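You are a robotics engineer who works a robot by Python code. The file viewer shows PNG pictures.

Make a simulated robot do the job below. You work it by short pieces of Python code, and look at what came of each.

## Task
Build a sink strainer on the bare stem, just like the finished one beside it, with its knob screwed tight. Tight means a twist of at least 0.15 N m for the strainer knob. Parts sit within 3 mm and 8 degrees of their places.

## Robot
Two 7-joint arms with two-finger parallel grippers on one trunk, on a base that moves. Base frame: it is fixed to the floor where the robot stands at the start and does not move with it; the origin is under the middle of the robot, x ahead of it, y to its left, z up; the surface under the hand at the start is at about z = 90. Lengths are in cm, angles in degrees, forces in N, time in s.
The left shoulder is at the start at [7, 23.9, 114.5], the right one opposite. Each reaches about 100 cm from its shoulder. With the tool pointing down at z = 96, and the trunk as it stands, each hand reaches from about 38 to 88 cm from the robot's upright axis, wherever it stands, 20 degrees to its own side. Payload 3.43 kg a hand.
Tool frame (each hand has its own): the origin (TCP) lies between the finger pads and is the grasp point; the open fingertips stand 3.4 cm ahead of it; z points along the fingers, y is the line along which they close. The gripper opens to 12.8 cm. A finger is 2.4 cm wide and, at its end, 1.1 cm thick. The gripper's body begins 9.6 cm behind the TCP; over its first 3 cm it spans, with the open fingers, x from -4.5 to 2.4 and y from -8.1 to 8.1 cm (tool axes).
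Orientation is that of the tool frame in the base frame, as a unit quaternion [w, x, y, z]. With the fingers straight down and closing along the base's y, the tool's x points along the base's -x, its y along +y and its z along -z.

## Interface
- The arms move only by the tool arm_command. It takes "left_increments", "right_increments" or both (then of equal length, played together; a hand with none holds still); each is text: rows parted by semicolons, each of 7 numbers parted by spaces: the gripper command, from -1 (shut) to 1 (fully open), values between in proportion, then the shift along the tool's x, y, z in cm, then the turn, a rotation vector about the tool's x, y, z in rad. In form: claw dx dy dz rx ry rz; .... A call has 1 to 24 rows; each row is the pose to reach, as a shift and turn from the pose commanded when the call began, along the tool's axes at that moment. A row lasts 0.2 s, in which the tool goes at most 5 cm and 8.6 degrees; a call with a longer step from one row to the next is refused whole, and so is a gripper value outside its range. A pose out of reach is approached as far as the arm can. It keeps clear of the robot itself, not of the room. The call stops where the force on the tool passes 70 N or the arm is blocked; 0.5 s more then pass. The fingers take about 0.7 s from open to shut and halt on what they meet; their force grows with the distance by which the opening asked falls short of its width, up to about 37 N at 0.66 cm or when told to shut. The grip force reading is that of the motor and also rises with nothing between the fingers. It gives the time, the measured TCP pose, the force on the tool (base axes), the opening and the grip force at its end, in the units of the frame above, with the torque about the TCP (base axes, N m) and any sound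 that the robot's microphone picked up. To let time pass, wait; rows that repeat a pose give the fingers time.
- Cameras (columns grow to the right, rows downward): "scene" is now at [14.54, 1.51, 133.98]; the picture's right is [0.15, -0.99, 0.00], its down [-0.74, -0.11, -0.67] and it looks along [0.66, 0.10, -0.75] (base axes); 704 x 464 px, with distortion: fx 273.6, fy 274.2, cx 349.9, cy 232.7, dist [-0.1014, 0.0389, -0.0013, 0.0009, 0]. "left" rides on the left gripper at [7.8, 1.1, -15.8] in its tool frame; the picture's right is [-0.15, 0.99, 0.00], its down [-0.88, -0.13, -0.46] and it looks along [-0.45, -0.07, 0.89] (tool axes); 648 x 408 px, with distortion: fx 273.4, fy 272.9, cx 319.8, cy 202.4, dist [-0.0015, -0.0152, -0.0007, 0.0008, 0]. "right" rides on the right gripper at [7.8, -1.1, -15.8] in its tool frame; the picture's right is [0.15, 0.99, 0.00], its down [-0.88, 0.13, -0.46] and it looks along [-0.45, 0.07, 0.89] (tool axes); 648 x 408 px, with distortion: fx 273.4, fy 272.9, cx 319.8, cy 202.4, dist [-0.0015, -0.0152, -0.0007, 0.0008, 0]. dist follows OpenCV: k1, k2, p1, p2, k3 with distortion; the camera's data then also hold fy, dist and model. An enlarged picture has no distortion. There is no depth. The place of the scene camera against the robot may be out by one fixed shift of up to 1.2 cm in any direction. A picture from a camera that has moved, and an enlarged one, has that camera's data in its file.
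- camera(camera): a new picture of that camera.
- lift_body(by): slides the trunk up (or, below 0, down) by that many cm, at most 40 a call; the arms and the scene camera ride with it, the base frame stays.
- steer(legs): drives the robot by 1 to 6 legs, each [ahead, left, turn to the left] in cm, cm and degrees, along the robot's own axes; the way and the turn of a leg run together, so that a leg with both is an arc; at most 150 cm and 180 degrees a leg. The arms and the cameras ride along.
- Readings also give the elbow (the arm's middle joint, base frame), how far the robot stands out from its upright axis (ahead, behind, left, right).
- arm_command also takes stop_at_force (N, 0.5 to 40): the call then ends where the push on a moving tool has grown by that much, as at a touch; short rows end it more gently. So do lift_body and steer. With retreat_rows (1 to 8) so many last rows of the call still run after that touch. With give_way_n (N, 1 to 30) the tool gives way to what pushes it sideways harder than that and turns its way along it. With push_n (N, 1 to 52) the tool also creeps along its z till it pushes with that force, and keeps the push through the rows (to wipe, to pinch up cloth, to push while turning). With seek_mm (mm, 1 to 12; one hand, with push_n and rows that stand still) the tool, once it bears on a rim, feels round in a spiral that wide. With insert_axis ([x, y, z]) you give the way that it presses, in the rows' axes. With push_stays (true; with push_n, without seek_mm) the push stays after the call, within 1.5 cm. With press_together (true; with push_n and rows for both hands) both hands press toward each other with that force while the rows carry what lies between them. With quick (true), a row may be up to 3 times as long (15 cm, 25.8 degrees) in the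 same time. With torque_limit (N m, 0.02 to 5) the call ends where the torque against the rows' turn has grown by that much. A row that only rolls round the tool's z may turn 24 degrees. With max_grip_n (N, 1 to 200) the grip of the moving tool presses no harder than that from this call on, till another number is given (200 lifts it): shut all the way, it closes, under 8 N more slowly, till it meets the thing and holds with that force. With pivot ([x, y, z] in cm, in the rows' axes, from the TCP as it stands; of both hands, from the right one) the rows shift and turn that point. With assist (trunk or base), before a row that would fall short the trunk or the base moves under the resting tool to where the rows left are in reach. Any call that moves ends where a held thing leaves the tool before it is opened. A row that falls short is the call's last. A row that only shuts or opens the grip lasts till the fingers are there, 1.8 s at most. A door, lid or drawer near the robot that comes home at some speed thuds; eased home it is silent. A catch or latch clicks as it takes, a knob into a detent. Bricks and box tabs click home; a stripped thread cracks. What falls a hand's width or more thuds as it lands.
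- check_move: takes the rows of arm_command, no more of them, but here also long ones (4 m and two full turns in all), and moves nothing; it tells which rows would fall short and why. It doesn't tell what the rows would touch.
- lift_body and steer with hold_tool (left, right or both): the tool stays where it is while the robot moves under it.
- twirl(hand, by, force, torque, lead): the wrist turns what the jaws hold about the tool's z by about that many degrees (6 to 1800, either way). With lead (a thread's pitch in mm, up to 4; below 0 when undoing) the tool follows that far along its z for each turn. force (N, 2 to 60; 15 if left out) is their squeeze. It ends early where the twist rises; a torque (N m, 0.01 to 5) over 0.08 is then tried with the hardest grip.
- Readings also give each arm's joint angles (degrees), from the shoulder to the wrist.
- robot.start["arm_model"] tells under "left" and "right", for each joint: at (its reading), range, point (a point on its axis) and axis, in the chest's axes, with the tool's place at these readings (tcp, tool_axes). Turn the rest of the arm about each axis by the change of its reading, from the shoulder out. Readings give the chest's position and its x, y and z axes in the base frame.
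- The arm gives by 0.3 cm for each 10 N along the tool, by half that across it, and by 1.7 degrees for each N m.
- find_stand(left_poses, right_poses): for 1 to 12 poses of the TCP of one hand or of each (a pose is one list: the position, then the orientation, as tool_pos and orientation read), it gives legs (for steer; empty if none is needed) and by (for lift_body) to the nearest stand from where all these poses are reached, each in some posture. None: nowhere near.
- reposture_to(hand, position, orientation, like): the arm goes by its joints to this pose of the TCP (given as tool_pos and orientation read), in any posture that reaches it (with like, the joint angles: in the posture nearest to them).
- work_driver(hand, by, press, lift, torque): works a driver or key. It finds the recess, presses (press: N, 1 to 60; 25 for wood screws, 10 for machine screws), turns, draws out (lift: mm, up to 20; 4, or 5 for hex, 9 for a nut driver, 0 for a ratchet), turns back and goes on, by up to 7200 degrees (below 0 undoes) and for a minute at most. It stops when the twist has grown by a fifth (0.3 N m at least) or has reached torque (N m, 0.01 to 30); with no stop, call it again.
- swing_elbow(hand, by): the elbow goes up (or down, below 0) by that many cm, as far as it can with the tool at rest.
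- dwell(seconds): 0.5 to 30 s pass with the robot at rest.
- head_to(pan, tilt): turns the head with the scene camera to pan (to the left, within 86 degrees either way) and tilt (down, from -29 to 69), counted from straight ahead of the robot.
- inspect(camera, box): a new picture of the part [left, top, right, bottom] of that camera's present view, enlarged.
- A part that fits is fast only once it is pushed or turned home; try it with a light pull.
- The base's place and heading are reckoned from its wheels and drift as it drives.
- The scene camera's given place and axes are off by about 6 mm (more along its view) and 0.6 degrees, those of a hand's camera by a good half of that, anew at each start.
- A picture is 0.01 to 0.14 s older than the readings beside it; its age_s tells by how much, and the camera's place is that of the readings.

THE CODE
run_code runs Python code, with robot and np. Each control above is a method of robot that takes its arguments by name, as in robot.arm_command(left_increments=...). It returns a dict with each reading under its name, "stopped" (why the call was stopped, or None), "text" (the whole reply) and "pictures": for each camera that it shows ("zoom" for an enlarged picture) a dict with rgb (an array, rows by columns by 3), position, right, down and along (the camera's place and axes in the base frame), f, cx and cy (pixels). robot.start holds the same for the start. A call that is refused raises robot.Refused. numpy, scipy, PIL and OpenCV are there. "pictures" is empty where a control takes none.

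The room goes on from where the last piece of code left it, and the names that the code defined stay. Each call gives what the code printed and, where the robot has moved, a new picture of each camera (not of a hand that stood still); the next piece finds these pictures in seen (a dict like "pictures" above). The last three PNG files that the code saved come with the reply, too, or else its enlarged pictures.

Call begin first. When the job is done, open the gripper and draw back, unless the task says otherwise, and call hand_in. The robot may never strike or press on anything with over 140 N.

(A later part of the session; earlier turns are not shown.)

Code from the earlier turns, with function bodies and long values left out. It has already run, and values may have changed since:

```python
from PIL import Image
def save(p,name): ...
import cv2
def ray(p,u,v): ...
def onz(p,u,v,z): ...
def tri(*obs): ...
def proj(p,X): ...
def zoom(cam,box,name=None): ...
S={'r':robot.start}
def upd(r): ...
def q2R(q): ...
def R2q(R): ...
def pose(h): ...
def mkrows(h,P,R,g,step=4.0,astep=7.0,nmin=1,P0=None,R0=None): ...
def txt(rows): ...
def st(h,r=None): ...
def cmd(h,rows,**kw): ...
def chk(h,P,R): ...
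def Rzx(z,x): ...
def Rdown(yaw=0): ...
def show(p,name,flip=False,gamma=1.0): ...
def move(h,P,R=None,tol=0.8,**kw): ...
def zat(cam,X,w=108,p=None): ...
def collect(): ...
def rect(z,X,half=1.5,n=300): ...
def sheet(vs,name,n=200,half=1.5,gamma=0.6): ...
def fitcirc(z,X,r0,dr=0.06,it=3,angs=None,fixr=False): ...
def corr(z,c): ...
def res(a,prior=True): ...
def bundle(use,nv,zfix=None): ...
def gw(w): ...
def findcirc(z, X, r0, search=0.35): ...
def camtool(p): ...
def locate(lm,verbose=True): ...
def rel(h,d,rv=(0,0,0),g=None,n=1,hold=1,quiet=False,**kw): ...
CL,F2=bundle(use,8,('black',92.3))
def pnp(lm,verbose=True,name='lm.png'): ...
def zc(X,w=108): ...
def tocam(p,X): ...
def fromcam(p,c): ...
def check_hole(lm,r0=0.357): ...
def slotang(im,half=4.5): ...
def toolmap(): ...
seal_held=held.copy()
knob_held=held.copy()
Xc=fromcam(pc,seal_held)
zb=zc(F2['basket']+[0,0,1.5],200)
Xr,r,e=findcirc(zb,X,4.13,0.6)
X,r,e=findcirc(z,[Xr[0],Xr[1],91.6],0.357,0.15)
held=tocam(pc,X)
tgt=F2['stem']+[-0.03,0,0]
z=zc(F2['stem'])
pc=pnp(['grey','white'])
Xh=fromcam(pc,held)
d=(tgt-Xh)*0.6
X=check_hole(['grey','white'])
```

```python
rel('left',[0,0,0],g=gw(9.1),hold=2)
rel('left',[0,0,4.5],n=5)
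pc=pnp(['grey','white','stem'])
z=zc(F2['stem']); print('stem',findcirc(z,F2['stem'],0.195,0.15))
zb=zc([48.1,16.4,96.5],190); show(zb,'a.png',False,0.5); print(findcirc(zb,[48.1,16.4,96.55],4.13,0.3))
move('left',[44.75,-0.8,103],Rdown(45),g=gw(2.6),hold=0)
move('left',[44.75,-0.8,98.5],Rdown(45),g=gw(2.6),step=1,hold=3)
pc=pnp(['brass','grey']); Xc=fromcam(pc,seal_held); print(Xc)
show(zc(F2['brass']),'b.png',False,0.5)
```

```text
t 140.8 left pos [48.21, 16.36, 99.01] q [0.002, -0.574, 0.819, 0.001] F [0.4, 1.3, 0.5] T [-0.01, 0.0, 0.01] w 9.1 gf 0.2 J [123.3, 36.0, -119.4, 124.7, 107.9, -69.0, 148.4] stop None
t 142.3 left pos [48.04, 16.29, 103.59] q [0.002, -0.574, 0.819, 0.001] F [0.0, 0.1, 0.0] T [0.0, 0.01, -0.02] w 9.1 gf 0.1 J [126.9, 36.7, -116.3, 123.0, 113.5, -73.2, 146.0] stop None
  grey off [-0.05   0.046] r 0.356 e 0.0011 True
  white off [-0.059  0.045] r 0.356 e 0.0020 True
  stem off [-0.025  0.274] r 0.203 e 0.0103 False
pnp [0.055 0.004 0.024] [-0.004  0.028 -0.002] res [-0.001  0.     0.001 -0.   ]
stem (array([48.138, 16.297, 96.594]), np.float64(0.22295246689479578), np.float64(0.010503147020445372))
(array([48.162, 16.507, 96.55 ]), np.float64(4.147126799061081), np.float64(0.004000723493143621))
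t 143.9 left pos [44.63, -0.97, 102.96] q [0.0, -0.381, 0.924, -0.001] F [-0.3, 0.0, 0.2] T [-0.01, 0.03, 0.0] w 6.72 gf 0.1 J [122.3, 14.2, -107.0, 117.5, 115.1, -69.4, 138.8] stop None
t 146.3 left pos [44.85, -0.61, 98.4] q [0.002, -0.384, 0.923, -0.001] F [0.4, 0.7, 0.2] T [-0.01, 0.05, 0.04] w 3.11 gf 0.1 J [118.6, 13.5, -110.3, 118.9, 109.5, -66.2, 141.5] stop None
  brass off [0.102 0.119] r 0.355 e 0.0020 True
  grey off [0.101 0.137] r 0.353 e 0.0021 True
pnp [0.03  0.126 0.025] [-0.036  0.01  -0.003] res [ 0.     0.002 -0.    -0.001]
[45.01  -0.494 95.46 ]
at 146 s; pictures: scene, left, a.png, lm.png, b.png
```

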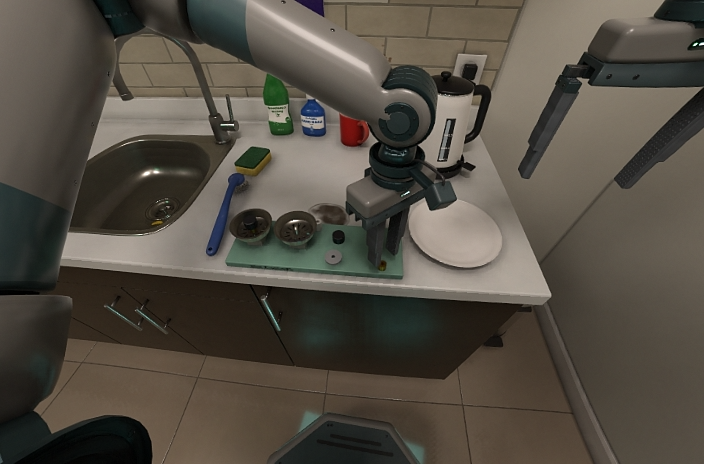

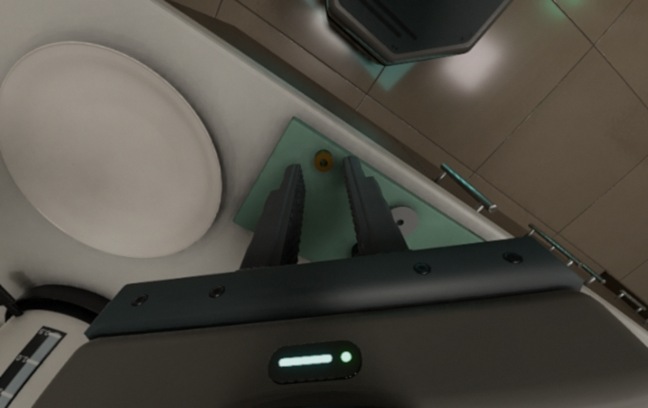

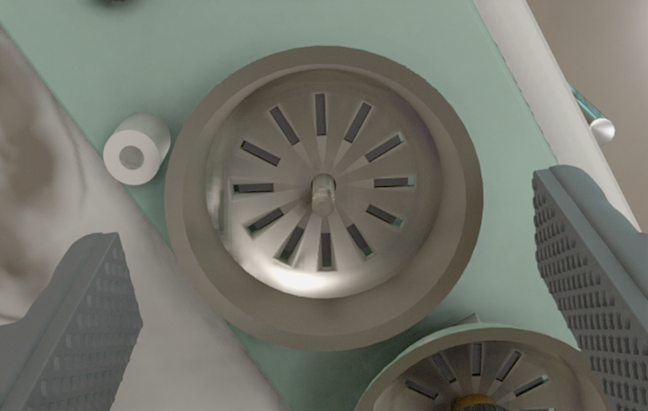

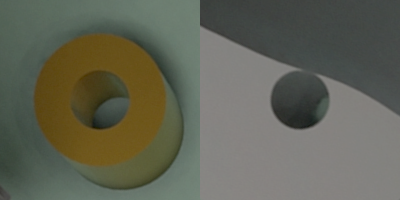

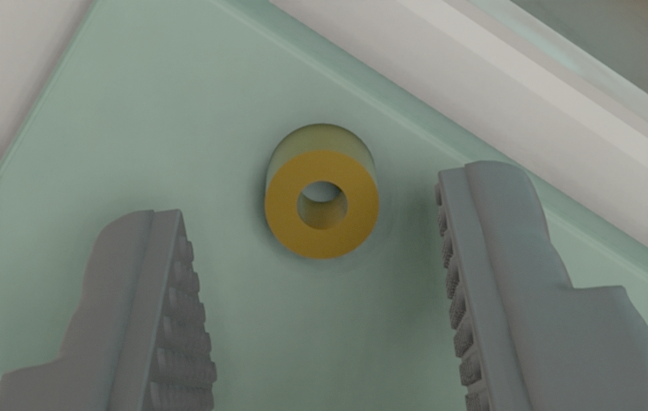

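```python
d=F2['brass']-Xc
rel('left',[d[0],d[1],93.6-Xc[2]],n=6,hold=2,stop_at_force=3); assert not S['r']['stopped']
pc=pnp(['brass','grey']); Xc=fromcam(pc,seal_held); print(Xc)
d=F2['brass']-Xc; assert np.linalg.norm(d[:2])<0.3
rel('left',[d[0]*.7,d[1]*.7,92.4-Xc[2]],n=7,hold=1,stop_at_force=3); assert not S['r']['stopped']
pc=pnp(['brass','grey']); Xc=fromcam(pc,seal_held); print(Xc); pc_before=pc
rel('left',[0,0,0],g=-1,hold=4,max_grip_n=12)
z=zat('left',F2['brass'],108,pc); z=corr(z,CL)
for k in ('position','right','down','along'): z[k]=pc[k]
X,r,e=findcirc(z,F2['brass'],0.8,0.25); print(X,r,e); print(fitcirc(z,X,0.357,0.04))
held=tocam(pc,X); print(held); show(z,'a.png',False,0.5)
```

```text
t 148.4 left pos [44.54, -0.98, 96.61] q [-0.001, -0.383, 0.924, 0.0] F [0.3, 0.0, -0.1] T [0.0, -0.01, 0.0] w 2.78 gf 0.0 J [117.8, 12.3, -112.0, 119.2, 108.0, -64.4, 142.6] stop None
  brass off [0.103 0.06 ] r 0.355 e 0.0017 True
  grey off [0.099 0.104] r 0.352 e 0.0019 True
pnp [-0.015  0.101 -0.037] [-0.033  0.009 -0.015] res [-0.002  0.001  0.002 -0.   ]
[44.74  -0.761 93.636]
t 150.3 left pos [44.54, -0.86, 95.24] q [-0.001, -0.383, 0.924, 0.001] F [-0.2, 0.2, -0.4] T [0.01, -0.05, 0.01] w 2.63 gf 0.0 J [116.8, 12.1, -112.9, 119.7, 106.5, -63.7, 143.5] stop None
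  brass off [0.117 0.081] r 0.355 e 0.0016 True
  grey off [0.115 0.135] r 0.352 e 0.0019 True
pnp [-0.008  0.121 -0.043] [-0.036  0.012 -0.013] res [-0.002  0.001  0.002  0.   ]
[44.674 -0.626 92.461]
t 152.2 left pos [44.55, -0.85, 95.25] q [0.0, -0.384, 0.923, 0.0] F [0.9, 0.4, 3.1] T [0.01, 0.02, 0.03] w 1.51 gf 10.7 J [116.9, 12.1, -112.9, 119.9, 106.1, -63.5, 143.8] stop None
[44.597 -0.697 92.697] 0.7956083139776852 0.002972427631765211
(array([44.599, -0.699, 92.697]), np.float64(0.3567157158811964), np.float64(0.0018084473810121749))
[ 0.304 -1.665 20.308]
at 152 s; pictures: scene, left, lm.png, a.png
```

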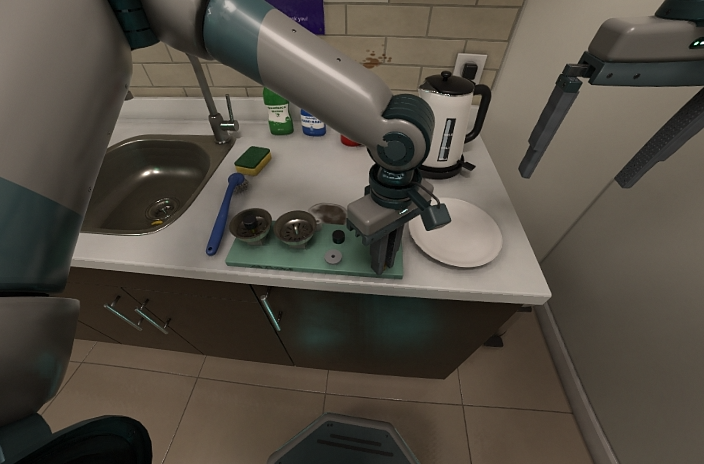

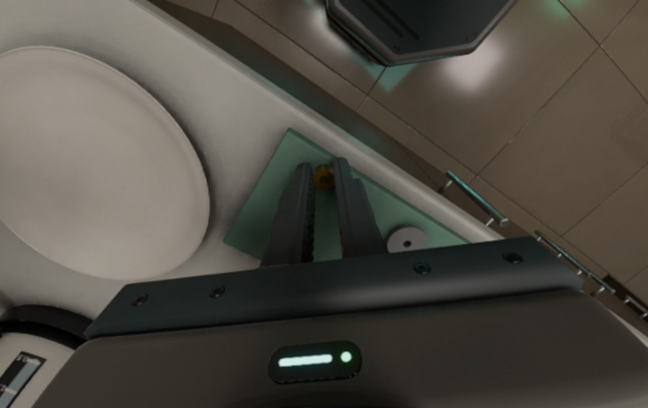

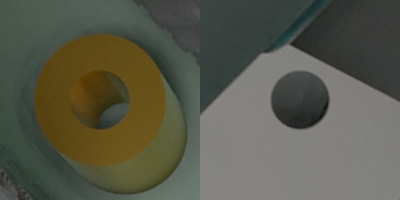

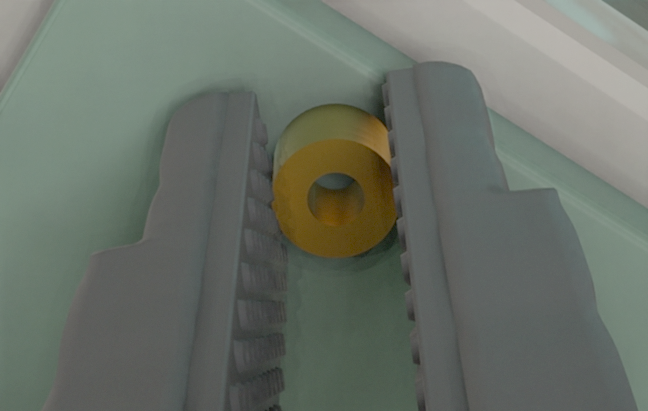

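```python
rel('left',[0,0,6.6],n=7)
d=F2['stem']-X
rel('left',[d[0],d[1],0],n=9,hold=2)
X=check_hole(['grey','white'])
z=zc(F2['stem']);Image.fromarray(((rect(z,F2['stem'],0.8,400)/255.)**0.5*255).astype(np.uint8)).save('b.png')
print(findcirc(z,F2['stem'],0.195,0.1))
z=zc(F2['knob']); print(findcirc(z,F2['knob'],1.14,0.2))
```

```text
t 154.1 left pos [44.41, -0.95, 101.97] q [0.0, -0.383, 0.924, -0.001] F [0.8, 0.3, -1.0] T [0.02, 0.0, 0.01] w 1.51 gf 10.0 J [121.4, 14.0, -107.5, 118.0, 113.8, -68.9, 139.9] stop None
t 156.5 left pos [48.08, 16.06, 101.81] q [-0.001, -0.383, 0.924, -0.002] F [-0.3, 0.3, 0.3] T [-0.01, 0.01, 0.0] w 1.51 gf 10.8 J [122.5, 37.6, -113.3, 123.7, 110.2, -74.5, 123.3] stop None
  grey off [0.075 0.012] r 0.355 e 0.0016 True
  white off [0.099 0.007] r 0.355 e 0.0020 True
pnp [-0.029  0.065 -0.008] [-0.034 -0.029  0.039] res [ 0.004 -0.    -0.005  0.001]
held predicted [48.068 16.223 99.106] seen [48.07  16.221 99.106] 0.357 0.0019 to stem [ 0.039  0.181 -2.512] toolz [ 0.004 -0.001 -1.   ]
(array([48.106, 16.48 , 96.594]), np.float64(0.2084304921751787), np.float64(0.014891186026360848))
(array([50.285,  8.58 , 93.126]), np.float64(1.1776808929377047), np.float64(0.010132315846666781))
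at 157 s; pictures: scene, left, lm.png, a.png, b.png
```

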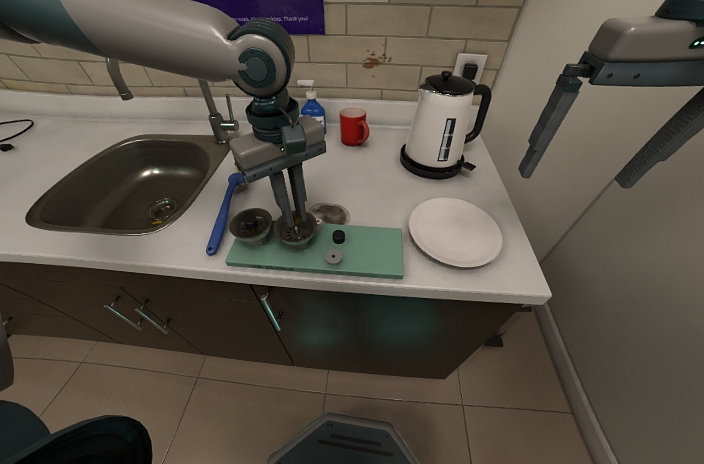

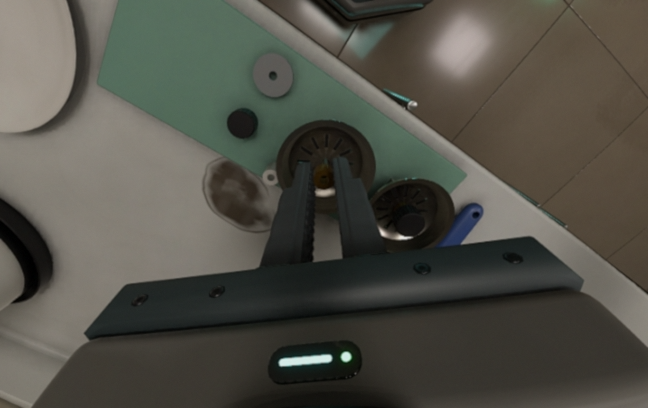

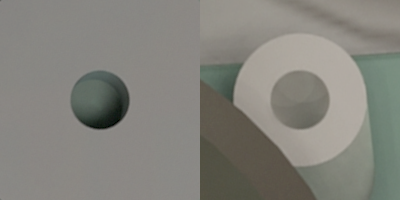

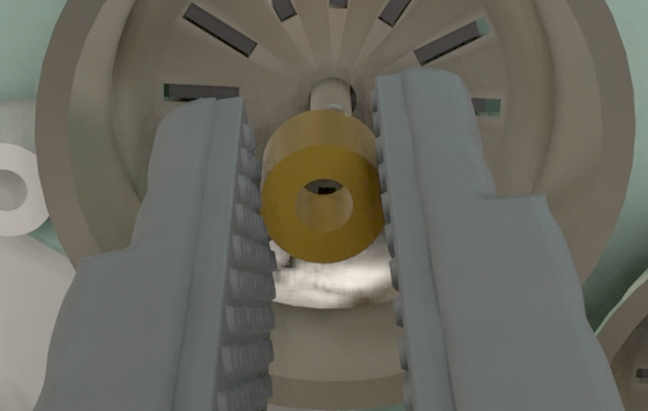

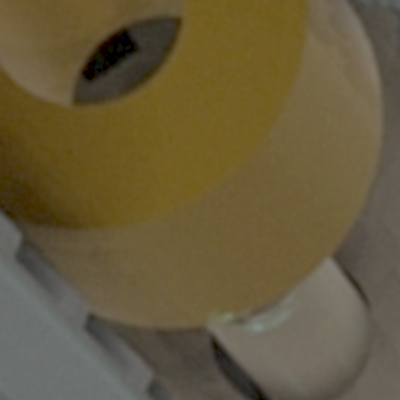

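```python
d=tgt-X
rel('left',[d[0],d[1],-1.05],n=5,hold=2)
X=check_hole(['grey','white'])
show(zat('scene',F2['stem']+[0,0,0],70),'b.png',False,0.6)
```

```text
t 158.8 left pos [48.05, 16.28, 100.83] q [0.0, -0.383, 0.924, -0.001] F [0.6, 0.0, -0.4] T [0.01, 0.03, 0.0] w 1.51 gf 10.2 J [121.6, 37.6, -113.8, 124.2, 108.9, -73.8, 123.9] stop None
  grey off [ 0.062 -0.008] r 0.357 e 0.0015 True
  white off [ 0.028 -0.015] r 0.357 e 0.0018 True
pnp [-0.044  0.005  0.084] [-0.001 -0.001 -0.036] res [-0.003  0.003  0.003 -0.003]
held predicted [48.045 16.328 98.14 ] seen [48.043 16.329 98.14 ] 0.356 0.002 to stem [ 0.066  0.072 -1.546] toolz [ 0.004 -0.001 -1.   ]
at 159 s; pictures: scene, left, lm.png, a.png, b.png
```

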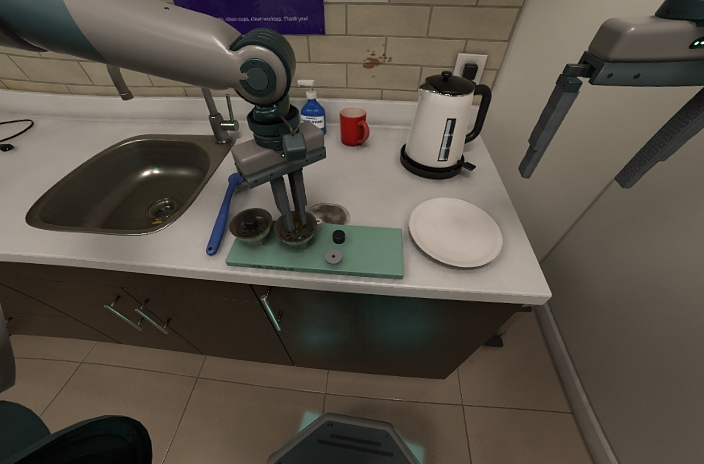

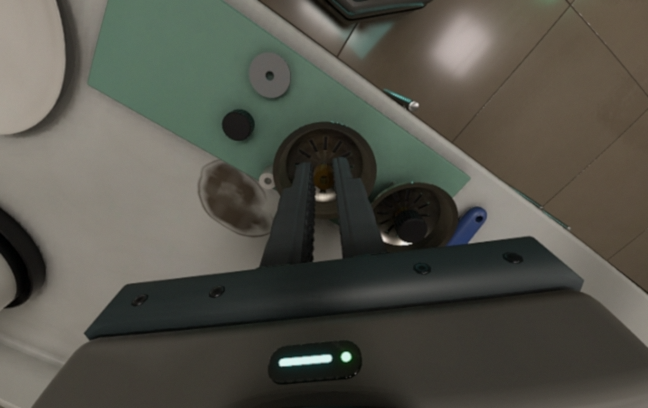

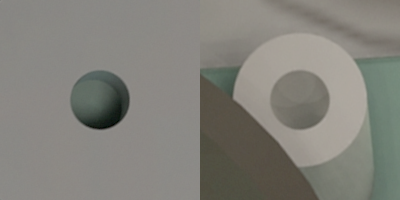

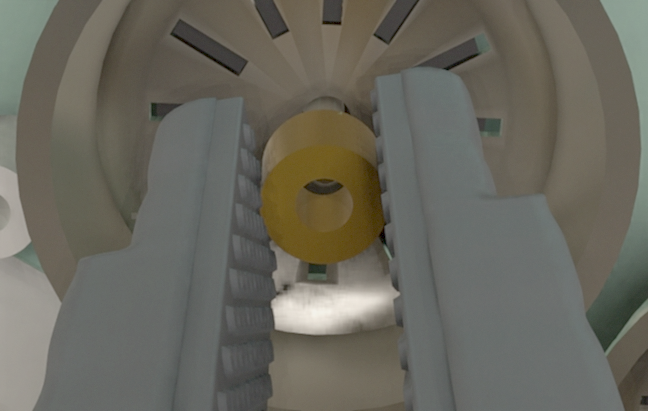

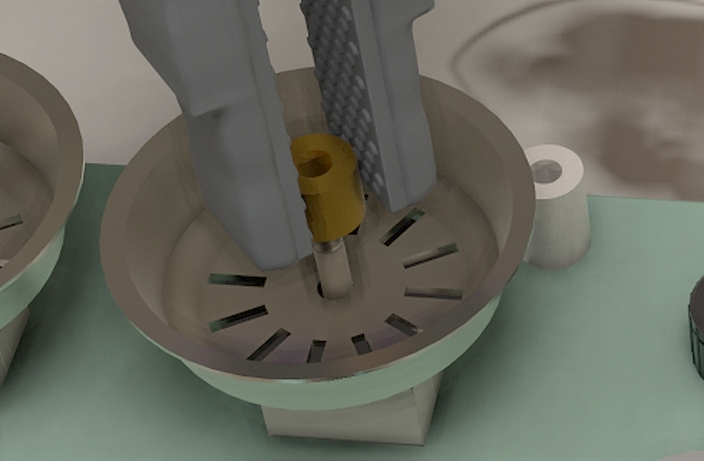

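```python
rel('left',[0.04,0.05,-1.3],n=10,hold=1,stop_at_force=3)
X=check_hole(['grey','white'])
if not S['r']['stopped']:
    d=(tgt-fromcam(S['pc'],held))*0.6
    rel('left',[d[0],d[1],-1.6],n=13,hold=1,stop_at_force=3)
    X=check_hole(['grey','white'])
show(zat('scene',F2['stem']+[0,0,0],70),'b.png',False,0.6)
```

```text
t 161.3 left pos [48.18, 16.59, 99.62] q [-0.001, -0.384, 0.923, -0.001] F [0.2, -0.4, -1.1] T [-0.01, 0.0, -0.02] w 1.51 gf 9.8 J [121.0, 37.5, -115.2, 124.6, 107.5, -72.5, 124.1] stop None
  grey off [ 0.139 -0.037] r 0.355 e 0.0014 True
  white off [ 0.179 -0.038] r 0.355 e 0.0019 True
pnp [-0.092  0.097 -0.026] [-0.043 -0.056  0.044] res [ 0.005 -0.    -0.006  0.001]
held predicted [48.115 16.498 96.915] seen [48.107 16.5   96.915] 0.353 0.0045 to stem [ 0.003 -0.098 -0.321] toolz [ 0.003 -0.002 -1.   ]
t 164.2 left pos [48.14, 16.37, 98.49] q [0.0, -0.384, 0.924, -0.002] F [0.6, -0.7, -0.8] T [0.01, 0.0, -0.03] w 1.51 gf 9.9 J [119.9, 37.5, -115.6, 125.0, 106.0, -71.7, 124.8] stop stopped in row 12 (left hand): the force on the tool changed by as much as was asked; the commanded pose now lies on the row's line, as far along as the tool got
  grey off [-0.085 -0.092] r 0.355 e 0.0014 True
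  white off [-0.081 -0.092] r 0.356 e 0.0018 True
pnp [-0.019 -0.092 -0.057] [ 0.033 -0.013  0.01 ] res [ 0.    -0.001 -0.001  0.   ]
held predicted [48.104 16.51  95.803] seen [48.114 16.511 95.803] 0.361 0.0048 to stem [-0.004 -0.109  0.791] toolz [ 0.004 -0.001 -1.   ]
at 164 s; pictures: scene, left, lm.png, a.png, b.png
```

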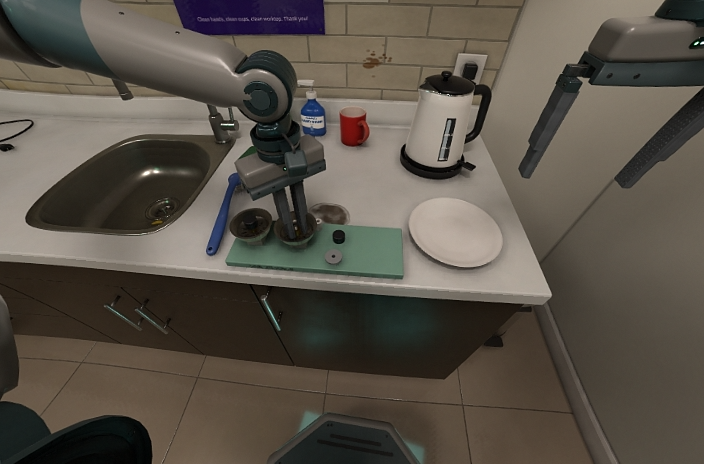

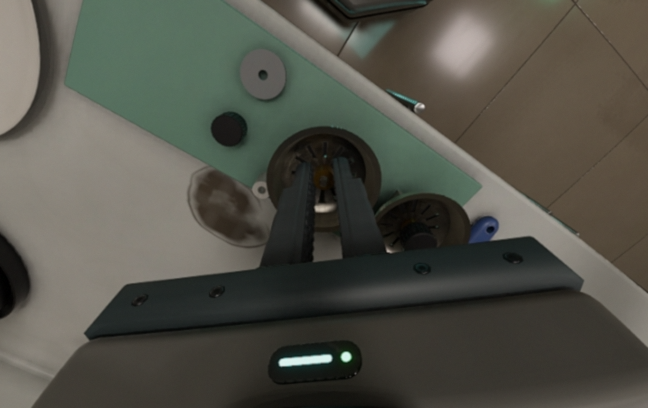

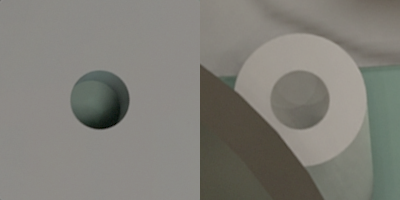

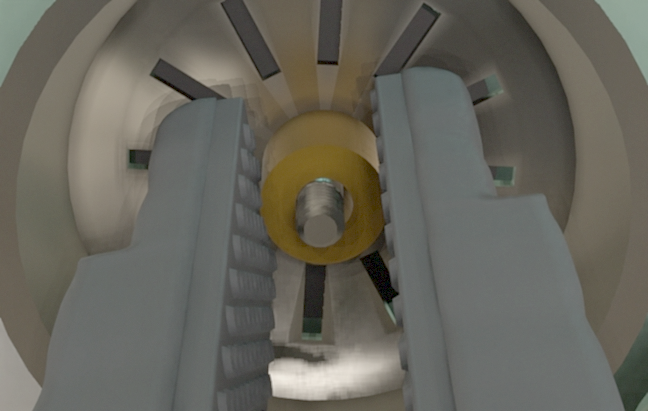

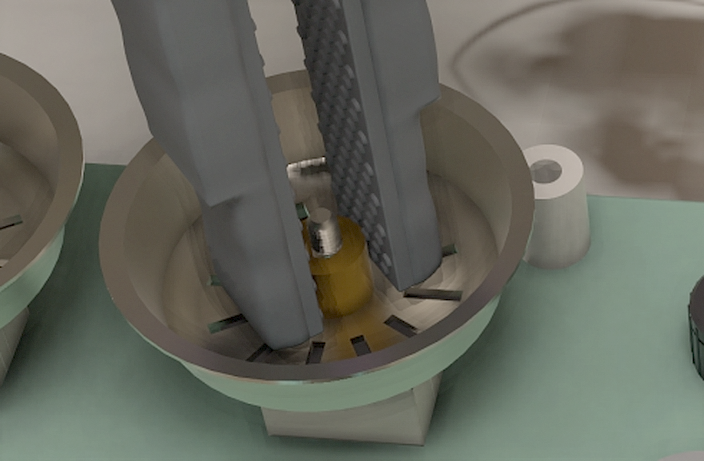

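```python
rel('left',[0,0,0],g=gw(2.3),hold=2)
rel('left',[0,0,3.8],n=6,hold=2)
pc=pnp(['grey','white'])
z=zc(F2['stem']); print('stem',findcirc(z,F2['stem'],0.195,0.12)); print('brass',findcirc(z,[48.1,16.4,95.72],0.8,0.2))
Image.fromarray(((rect(z,F2['stem'],1.2,400)/255.)**0.5*255).astype(np.uint8)).save('b.png')
p=robot.camera(camera='left')['pictures']['left']; P,R=camtool(p); pcc=corr(p,CL)
tcp_c=tocam(pcc,P); zax_c=tocam(pcc,P+R[:,2])-tcp_c; xax_c=tocam(pcc,P+R[:,0])-tcp_c; yax_c=tocam(pcc,P+R[:,1])-tcp_c
def intool(c): return np.array([xax_c,yax_c,zax_c])@(c-tcp_c)
print('seal',intool(seal_held),'knob',intool(knob_held),'brass',intool(held))
move('left',[50.3,8.6,102],Rdown(45),g=gw(3.4),hold=0)
move('left',[50.3,8.6,98.0],Rdown(45),step=1,hold=3)
pc=pnp(['grey','white']); Xa=fromcam(pc,tcp_c+2.3*zax_c); print(Xa)
z=zc(F2['knob']); Xk,r,e=findcirc(z,F2['knob'],1.14,0.3); print(Xk,r,e); show(z,'a.png',False,0.5)
```

```text
t 165.2 left pos [48.03, 16.55, 98.47] q [0.0, -0.384, 0.923, -0.001] F [-0.2, -1.1, -0.3] T [0.01, 0.0, -0.01] w 2.3 gf 0.0 J [119.9, 37.6, -115.6, 125.0, 106.1, -71.8, 124.7] stop None
t 167.0 left pos [48.11, 16.27, 102.18] q [0.0, -0.384, 0.923, -0.001] F [0.2, 0.2, 0.1] T [-0.02, -0.01, 0.03] w 2.3 gf 0.1 J [122.7, 37.8, -113.1, 123.5, 110.5, -74.9, 123.0] stop None
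  grey off [ 0.052 -0.113] r 0.355 e 0.0016 True
  white off [ 0.065 -0.112] r 0.355 e 0.0019 True
pnp [-0.102 -0.009 -0.031] [ 0.004 -0.044  0.006] res [ 0.001 -0.    -0.002  0.   ]
stem (array([48.154, 16.435, 96.594]), np.float64(0.21610275443633092), np.float64(0.0052257030677820265))
brass (array([48.134, 16.523, 95.72 ]), np.float64(0.8004022630879887), np.float64(0.002069627464469037))
seal [-0.159  0.035  2.901] knob [-0.242  0.04   2.502] brass [-0.055  0.038  2.666]
t 168.6 left pos [50.4, 8.45, 102.14] q [0.0, -0.384, 0.923, 0.0] F [0.8, -0.8, 0.0] T [-0.02, 0.01, -0.02] w 3.4 gf 0.1 J [120.7, 26.4, -111.2, 115.8, 112.6, -73.1, 126.0] stop None
t 170.2 left pos [50.12, 8.88, 97.97] q [0.0, -0.38, 0.925, -0.001] F [-0.3, -0.1, -0.5] T [0.01, 0.02, 0.05] w 3.4 gf 0.1 J [117.3, 26.5, -113.4, 118.0, 107.5, -70.1, 128.1] stop None
  grey off [0.165 0.056] r 0.353 e 0.0018 True
  white off [0.213 0.1  ] r 0.355 e 0.0031 True
pnp [-0.059  0.169 -0.05 ] [-0.053 -0.01  -0.026] res [-0.003 -0.002  0.002  0.003]
[50.038  8.884 95.654]
[50.293  8.634 93.126] 1.171420998611782 0.008668420116951112
at 170 s; pictures: scene, left, b.png, lm.png, a.png
```

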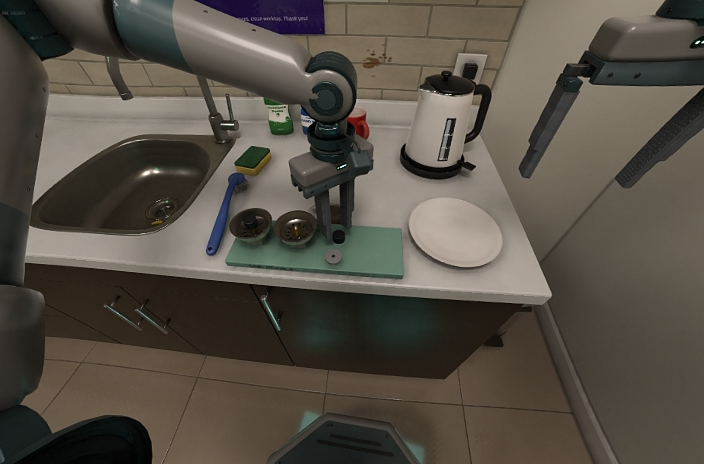

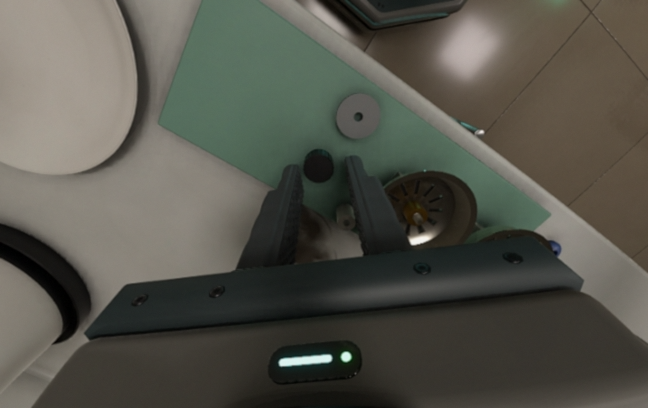

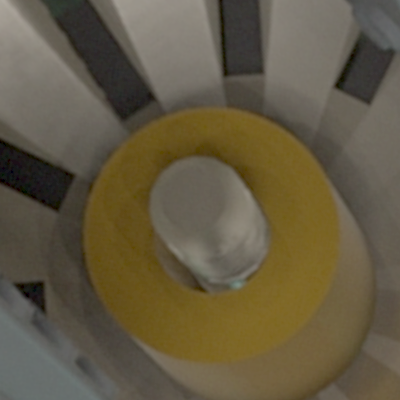

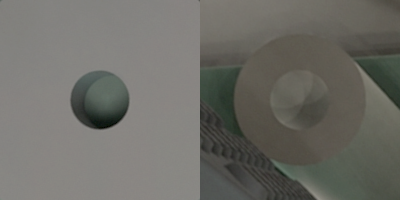

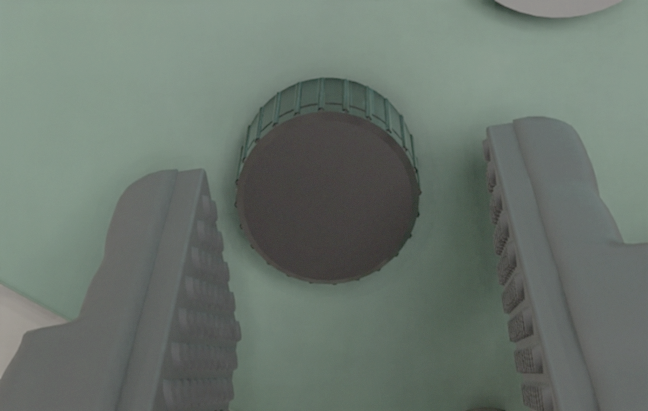

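```python
def knobfit(X0,name='k.png'):
    z=zc(X0); yaw=np.degrees(np.arctan2(-camtool(S['pc'])[1][1,0],-camtool(S['pc'])[1][0,0]))
    Xo,ro,eo=findcirc(z,np.array(X0)-[0,0,0.1],1.24,0.25)
    Xi,ri,ei=fitcirc(z,Xo+[0,0,0.1],1.14,dr=0.035)
    print('knob outer',Xo,round(ro,3),round(eo,4),'inner',Xi,round(ri,3),round(ei,4))
    im=((rect(z,Xi,1.6,480)/255.)**0.45*255).astype(np.uint8).copy()
    for t in np.linspace(0,2*np.pi,24,endpoint=False): cv2.circle(im,(int(round(239.5+171*np.cos(t))),int(round(239.5+171*np.sin(t)))),1,(255,0,0),-1)
    Image.fromarray(im).save(name)
    return Xi
Xk=knobfit(F2['knob'])
d=Xk-Xa
rel('left',[d[0],d[1],-1.2],n=5,hold=2,stop_at_force=3)
pc=pnp(['grey']); Xa=fromcam(pc,tcp_c+2.2*zax_c); print(Xa)
Xk=knobfit(F2['knob']); d=Xk-Xa; print(d); assert np.linalg.norm(d[:2])<0.3
rel('left',[d[0],d[1],d[2]],n=7,hold=2,stop_at_force=3)
pc=pnp(['grey']); Xa=fromcam(pc,tcp_c+2.2*zax_c); print(Xa)
Xk=knobfit(F2['knob']); print(intool(tocam(pc,Xk)))
```

```text
knob outer [50.266  8.603 93.026] 1.243 0.0045 inner [50.265  8.603 93.126] 1.144 0.0035
t 171.8 left pos [50.56, 8.67, 96.76] q [0.0, -0.38, 0.925, -0.001] F [-0.2, 0.5, -1.3] T [0.0, 0.01, -0.02] w 3.4 gf 0.1 J [115.9, 25.9, -113.9, 117.4, 106.1, -69.4, 128.3] stop None
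  grey off [0.062 0.032] r 0.355 e 0.0014 True
pnp [-0.011  0.057  0.018] [-0.02  -0.005  0.002] res [-0.     0.001]
[50.482  8.613 94.464]
knob outer [50.255  8.599 93.026] 1.241 0.004 inner [50.254  8.598 93.126] 1.141 0.0029
[-0.227 -0.015 -1.338]
t 173.8 left pos [50.25, 8.4, 95.29] q [0.0, -0.38, 0.925, -0.001] F [0.2, -0.2, 0.5] T [0.02, 0.04, -0.01] w 3.4 gf 0.0 J [115.1, 25.4, -115.4, 118.1, 104.5, -67.7, 129.4] stop None
  grey off [-0.065  0.108] r 0.353 e 0.0013 True
pnp [ 0.111  0.014 -0.012] [-0.003  0.029  0.009] res [0.001 0.   ]
[50.216  8.571 92.987]
knob outer [50.222  8.6   93.026] 1.234 0.0058 inner [50.222  8.599 93.126] 1.134 0.0017
[-0.023  0.015  2.061]
at 174 s; pictures: scene, left, lm.png, k.png
```

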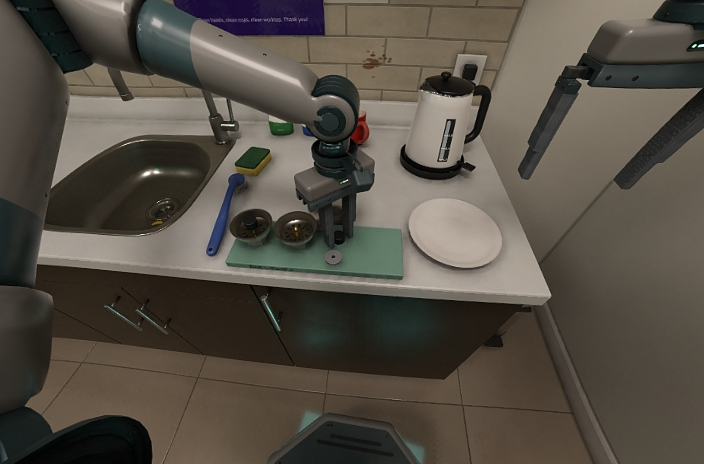

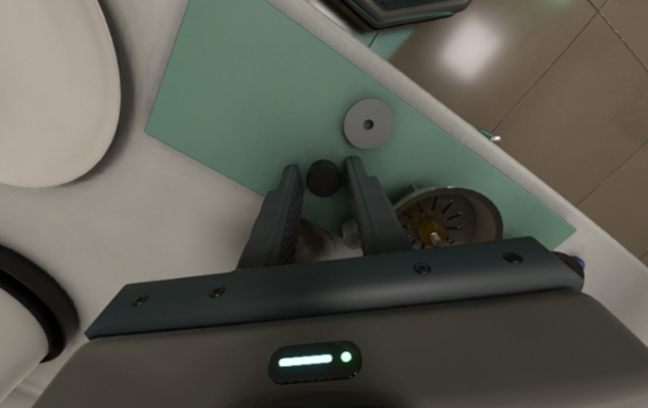

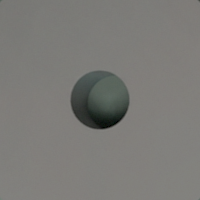

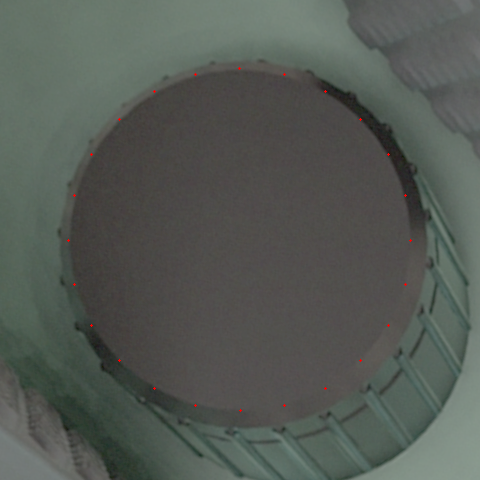

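```python
rel('left',[0,0,0],g=-1,hold=4,max_grip_n=15)
pc=pnp(['grey']); Xk=knobfit(F2['knob']); held=tocam(pc,Xk); print(intool(held))
rel('left',[0,0,7],n=7)
d=F2['stem']-Xk
rel('left',[d[0],d[1],0],rv=[0,0,np.radians(25)],n=7,hold=2)
pc=pnp(['grey','white']); Xh=fromcam(pc,held); print(Xh); Xk=knobfit(Xh); print(intool(tocam(pc,Xk)), 'axis',fromcam(pc,zax_c)-pc['position'])
```

```text
t 175.6 left pos [50.21, 8.39, 95.29] q [0.001, -0.38, 0.925, 0.0] F [0.3, -0.4, 1.4] T [-0.01, -0.01, 0.03] w 2.4 gf 14.0 J [115.2, 25.3, -115.4, 118.2, 104.3, -67.8, 129.8] stop None
  grey off [0.011 0.072] r 0.354 e 0.0013 True
pnp [0.043 0.045 0.005] [-0.014  0.013  0.006] res [0.001 0.001]
knob outer [50.18   8.585 93.026] 1.251 0.0113 inner [50.216  8.647 93.126] 1.142 0.0015
[-0.096  0.042  2.151]
t 177.5 left pos [50.31, 8.52, 102.27] q [0.001, -0.38, 0.925, 0.0] F [0.0, 0.2, -0.4] T [0.02, 0.0, -0.01] w 2.4 gf 14.3 J [120.2, 26.5, -110.6, 115.9, 112.0, -73.7, 126.0] stop None
t 179.5 left pos [48.13, 16.34, 102.25] q [0.001, -0.57, 0.822, 0.002] F [-0.7, 0.1, 0.0] T [-0.01, -0.01, -0.01] w 2.4 gf 14.1 J [125.4, 36.6, -116.2, 123.4, 112.0, -72.9, 146.4] stop None
  grey off [-0.032  0.024] r 0.354 e 0.0017 True
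  white off [-0.005  0.023] r 0.355 e 0.0020 True
pnp [ 0.029  0.025 -0.044] [-0.009 -0.007  0.046] res [ 0.005  0.    -0.004  0.   ]
[ 48.067  16.395 100.075]
knob outer [48.066 16.391 99.975] 1.246 0.0087 inner [ 48.068  16.394 100.075] 1.143 0.0018
[-0.097  0.041  2.154] axis [-0.001  0.005 -1.   ]
at 180 s; pictures: scene, left, lm.png, k.png
```

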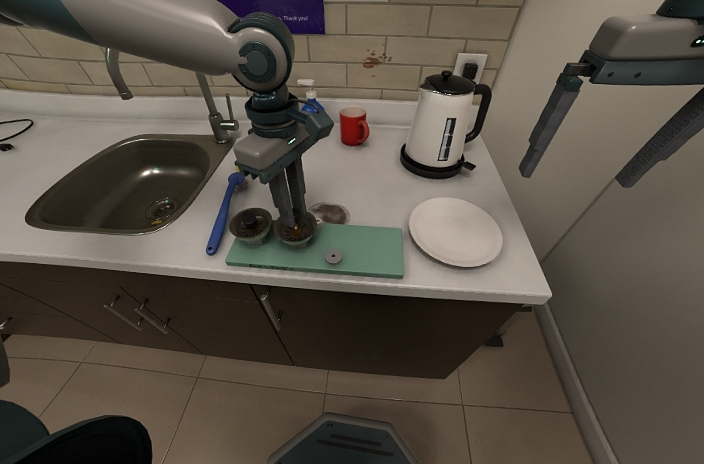

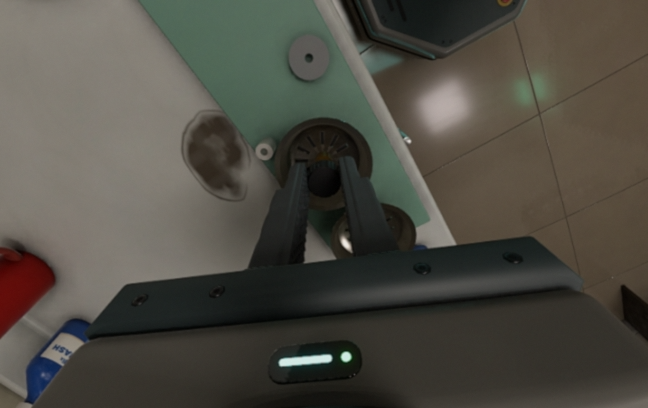

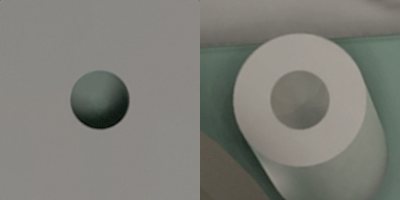

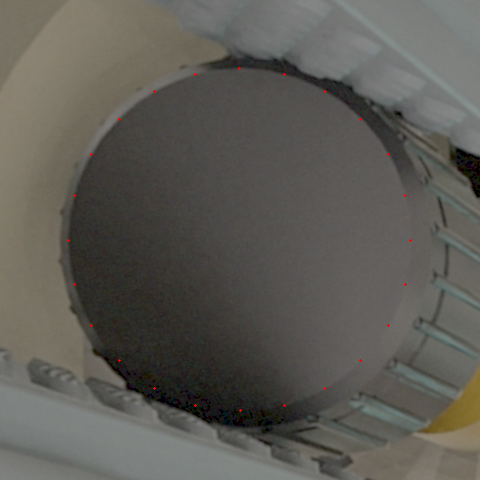

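```python
tgt=np.array([48.085,16.40,96.594])
d=tgt-Xk
rel('left',[d[0],d[1],-1.55],n=6,hold=2)
pc=pnp(['grey','white']); Xh=fromcam(pc,held); print(Xh)
d=(tgt-Xh)*0.7
rel('left',[d[0],d[1],-0.1],n=2,hold=2)
pc=pnp(['grey','white']); Xh=fromcam(pc,held); print(Xh)
d=(tgt-Xh)*0.5
rel('left',[d[0],d[1],-0.9],n=12,hold=1,stop_at_force=3)
pc=pnp(['grey','white']); Xh=fromcam(pc,held); print(Xh); Xk=knobfit(Xh); print(intool(tocam(pc,Xk)))
show(zat('scene',F2['stem']+[0,0,0],70),'b.png',False,0.6)
```

```text
t 181.2 left pos [48.11, 16.34, 100.92] q [0.001, -0.57, 0.822, 0.002] F [1.0, 0.3, 0.0] T [0.03, -0.04, -0.03] w 2.4 gf 14.2 J [124.7, 36.4, -117.7, 124.0, 110.4, -71.1, 146.9] stop None
  grey off [-0.066  0.022] r 0.354 e 0.0013 True
  white off [-0.029  0.033] r 0.354 e 0.0019 True
pnp [ 0.058  0.027 -0.078] [-0.005  0.006  0.033] res [ 0.004 -0.001 -0.003  0.002]
[48.041 16.457 98.722]
t 182.2 left pos [48.13, 16.35, 100.72] q [0.001, -0.57, 0.822, 0.002] F [0.1, 0.5, -1.0] T [0.03, -0.02, -0.01] w 2.4 gf 13.6 J [124.5, 36.3, -117.7, 123.9, 110.2, -71.0, 147.0] stop None
  grey off [-0.05  -0.007] r 0.354 e 0.0009 True
  white off [-0.011  0.007] r 0.354 e 0.0019 True
pnp [ 0.034  0.017 -0.094] [-0.    -0.001  0.028] res [ 0.004 -0.001 -0.003  0.002]
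[48.13  16.412 98.543]
t 185.2 left pos [48.08, 16.19, 100.12] q [0.0, -0.57, 0.821, 0.0] F [0.9, -0.5, 0.0] T [-0.1, -0.03, 0.01] w 2.4 gf 14.0 J [123.8, 36.4, -118.0, 124.3, 109.3, -70.5, 147.4] stop stopped in row 13 (left hand): the force on the tool changed by as much as was asked; the commanded pose now lies on the row's line, as far along as the tool got
  grey off [ 0.096 -0.159] r 0.354 e 0.0015 True
  white off [ 0.154 -0.146] r 0.354 e 0.0017 True
pnp [-0.143 -0.018 -0.149] [ 0.013 -0.07   0.039] res [ 0.005 -0.001 -0.006  0.   ]
[48.07  16.422 97.898]
knob outer [48.074 16.417 97.798] 1.244 0.006 inner [48.073 16.423 97.898] 1.142 0.0017
[-0.097  0.04   2.152]
at 185 s; pictures: scene, left, lm.png, k.png, b.png
```

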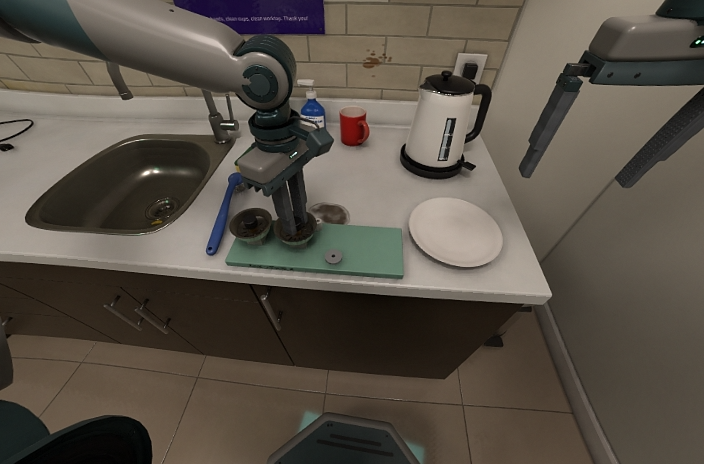

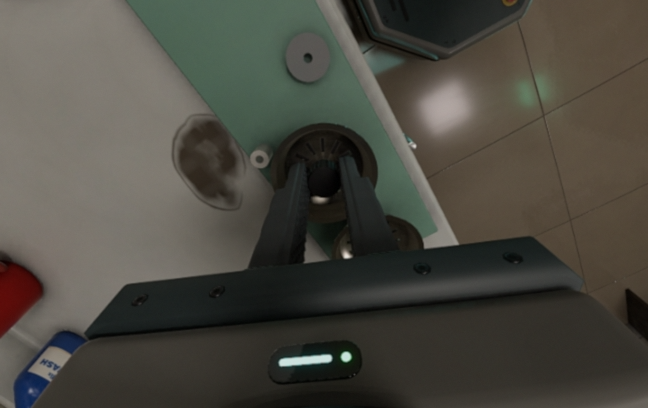

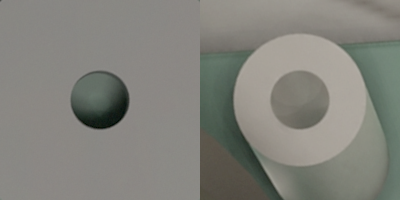

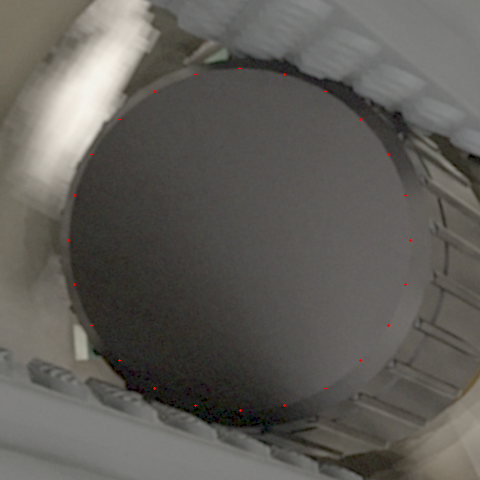

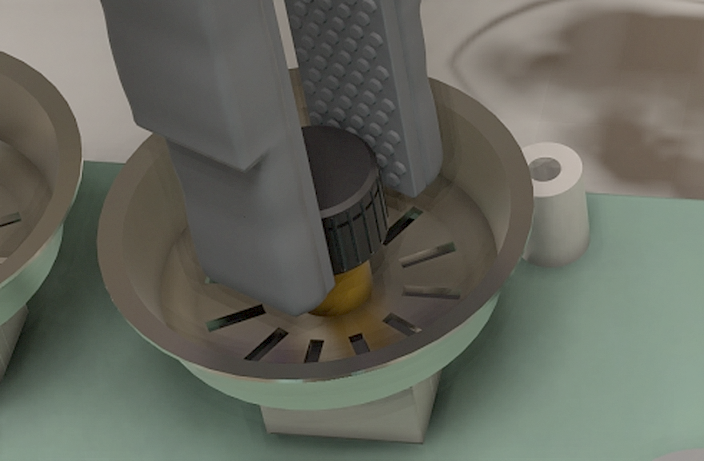

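```python
rows=[[-1,0,0,0,0,0,0]]*3+[[-1,0,0,0,0,0,np.radians(9*(i+1))] for i in range(16)]
r=cmd('left',rows,push_n=4,torque_limit=0.2,pivot=[-0.08,0,0]); st('left'); print(r['text'])
pc=pnp(['grey','white']); Xh=fromcam(pc,held); print(Xh); Xk=knobfit(Xh); print(intool(tocam(pc,Xk)))
show(zat('scene',F2['stem']+[0,0,0],70),'b.png',False,0.6)
```

```text
t 189.6 left pos [48.14, 16.42, 100.07] q [0.0, 0.607, 0.795, 0.002] F [-0.2, 0.7, 4.5] T [0.04, 0.01, 0.01] w 2.4 gf 13.4 J [109.7, 40.3, -99.8, 124.5, 103.7, -84.5, 7.6] stop None
time: 189.6
left_tool_pos: [48.14, 16.42, 100.07]
left_orientation: [0.0, 0.607, 0.795, 0.002]
left_force: [-0.2, 0.7, 4.5]
left_torque: [0.04, 0.01, 0.01]
left_grip_width: 2.4
left_gripper_force: 13.4
left_joint angles: [109.7, 40.3, -99.8, 124.5, 103.7, -84.5, 7.6]
left_elbow: [39.78, 49.42, 126.49]
right_tool_pos: [49.79, -26.24, 115.25]
right_orientation: [0.0, -0.002, 1.0, -0.001]
right_force: [0.6, 0.3, 0.7]
right_torque: [0.01, -0.02, 0.0]
right_grip_width: 12.8
right_gripper_force: 0.0
right_joint angles: [130.0, 49.0, -104.6, 112.3, -60.3, 95.5, -118.7]
right_elbow: [31.07, -54.16, 134.4]
left joints allow a turn about the tool's z of: [180.0, -170.0]
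trunk travel left (down, up): [-63.2, 30.8]
robot x, y, heading: [0.19, 0.29, -0.2]
stands out: [55.1, 29.9, 56.6, 62.0]
chest position: [0.44, 0.02, 115.09]
chest axes: [[1.0, 0.0, -0.0034], [0.0, 1.0, 0.0003], [0.0034, -0.0003, 1.0]]
head pan, tilt: [8.7, 48.0]
  grey off [ 0.133 -0.233] r 0.342 e 0.0141 False
  white off [0.099 0.021] r 0.388 e 0.0193 False
pnp [0. 0. 0.] [0. 0. 0.] res []
[48.115 16.462 97.796]
knob outer [48.114 16.461 97.696] 1.24 0.0026 inner [48.116 16.456 97.796] 1.141 0.0027
[-0.1    0.041  2.152]
at 190 s; pictures: scene, left, lm.png, k.png, b.png
```

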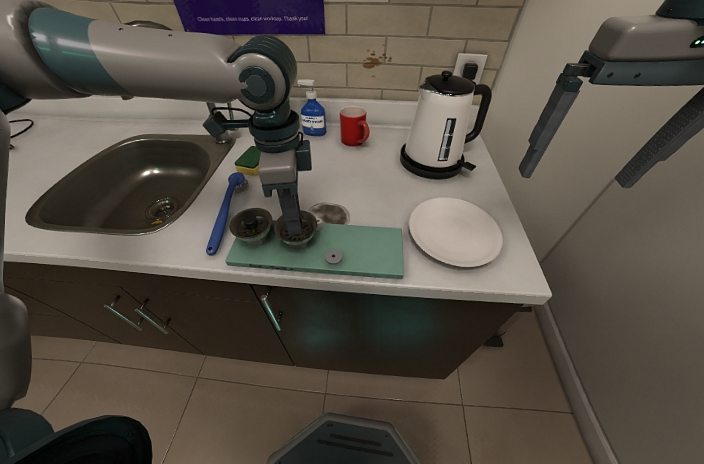

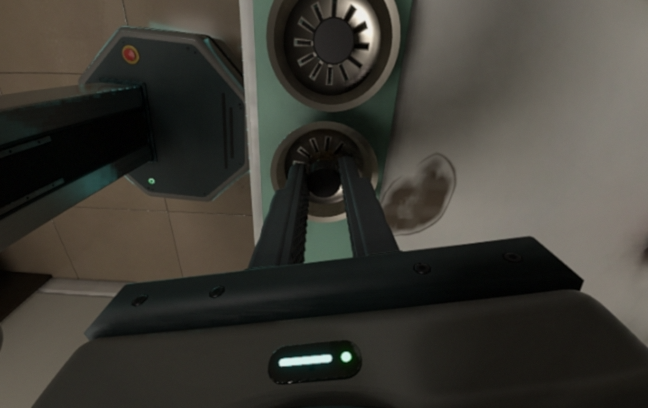

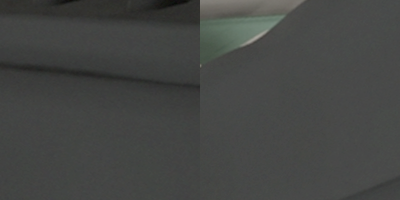

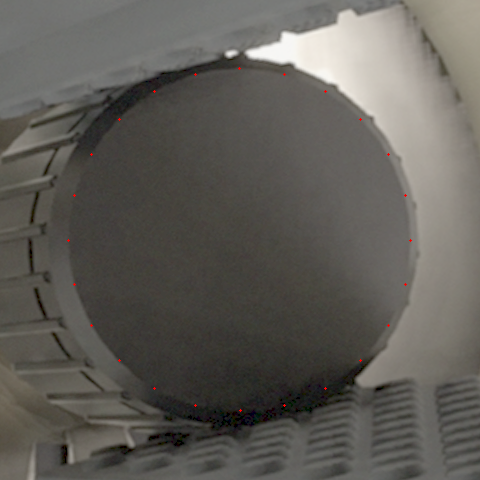

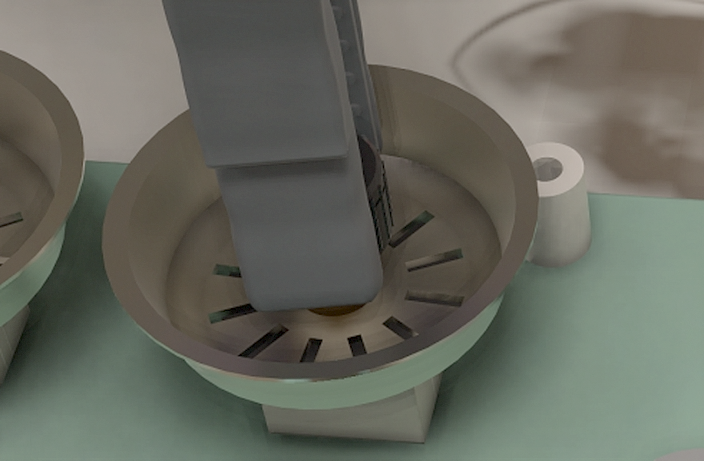

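```python
rows=[[-1,0,0,0,0,0,np.radians(10*(i+1))] for i in range(15)]
r=cmd('left',rows,push_n=4,torque_limit=0.2,pivot=[-0.08,0,0]); st('left'); print(r['left_elbow'])
r=upd(robot.dwell(seconds=1)); print(r['left_mean force'] if 'left_mean force' in r else r['left_force'])
r=rel('left',[0,0,0.25],n=5,hold=4); print(r.get('left_mean force'))
show(zat('scene',F2['stem']+[0,0,0],70),'b.png',False,0.6)
```

```text
t 193.2 left pos [48.27, 16.25, 99.99] q [-0.002, 0.926, -0.377, 0.002] F [1.5, -1.0, 4.4] T [-0.06, -0.1, 0.04] w 2.4 gf 13.6 J [98.0, 40.5, -85.0, 124.4, 100.3, -95.0, -139.7] stop None
[41.35, 49.2, 120.31]
[1.6, -1.01, 3.81]
t 196.0 left pos [48.23, 16.35, 100.09] q [0.0, 0.926, -0.377, 0.001] F [-0.2, -2.3, -2.3] T [-0.12, -0.02, 0.04] w 2.4 gf 13.9 J [98.0, 40.6, -84.9, 124.2, 100.5, -95.1, -139.9] stop None
[0.49, -1.74, -2.2]
at 196 s; pictures: scene, left, b.png
```

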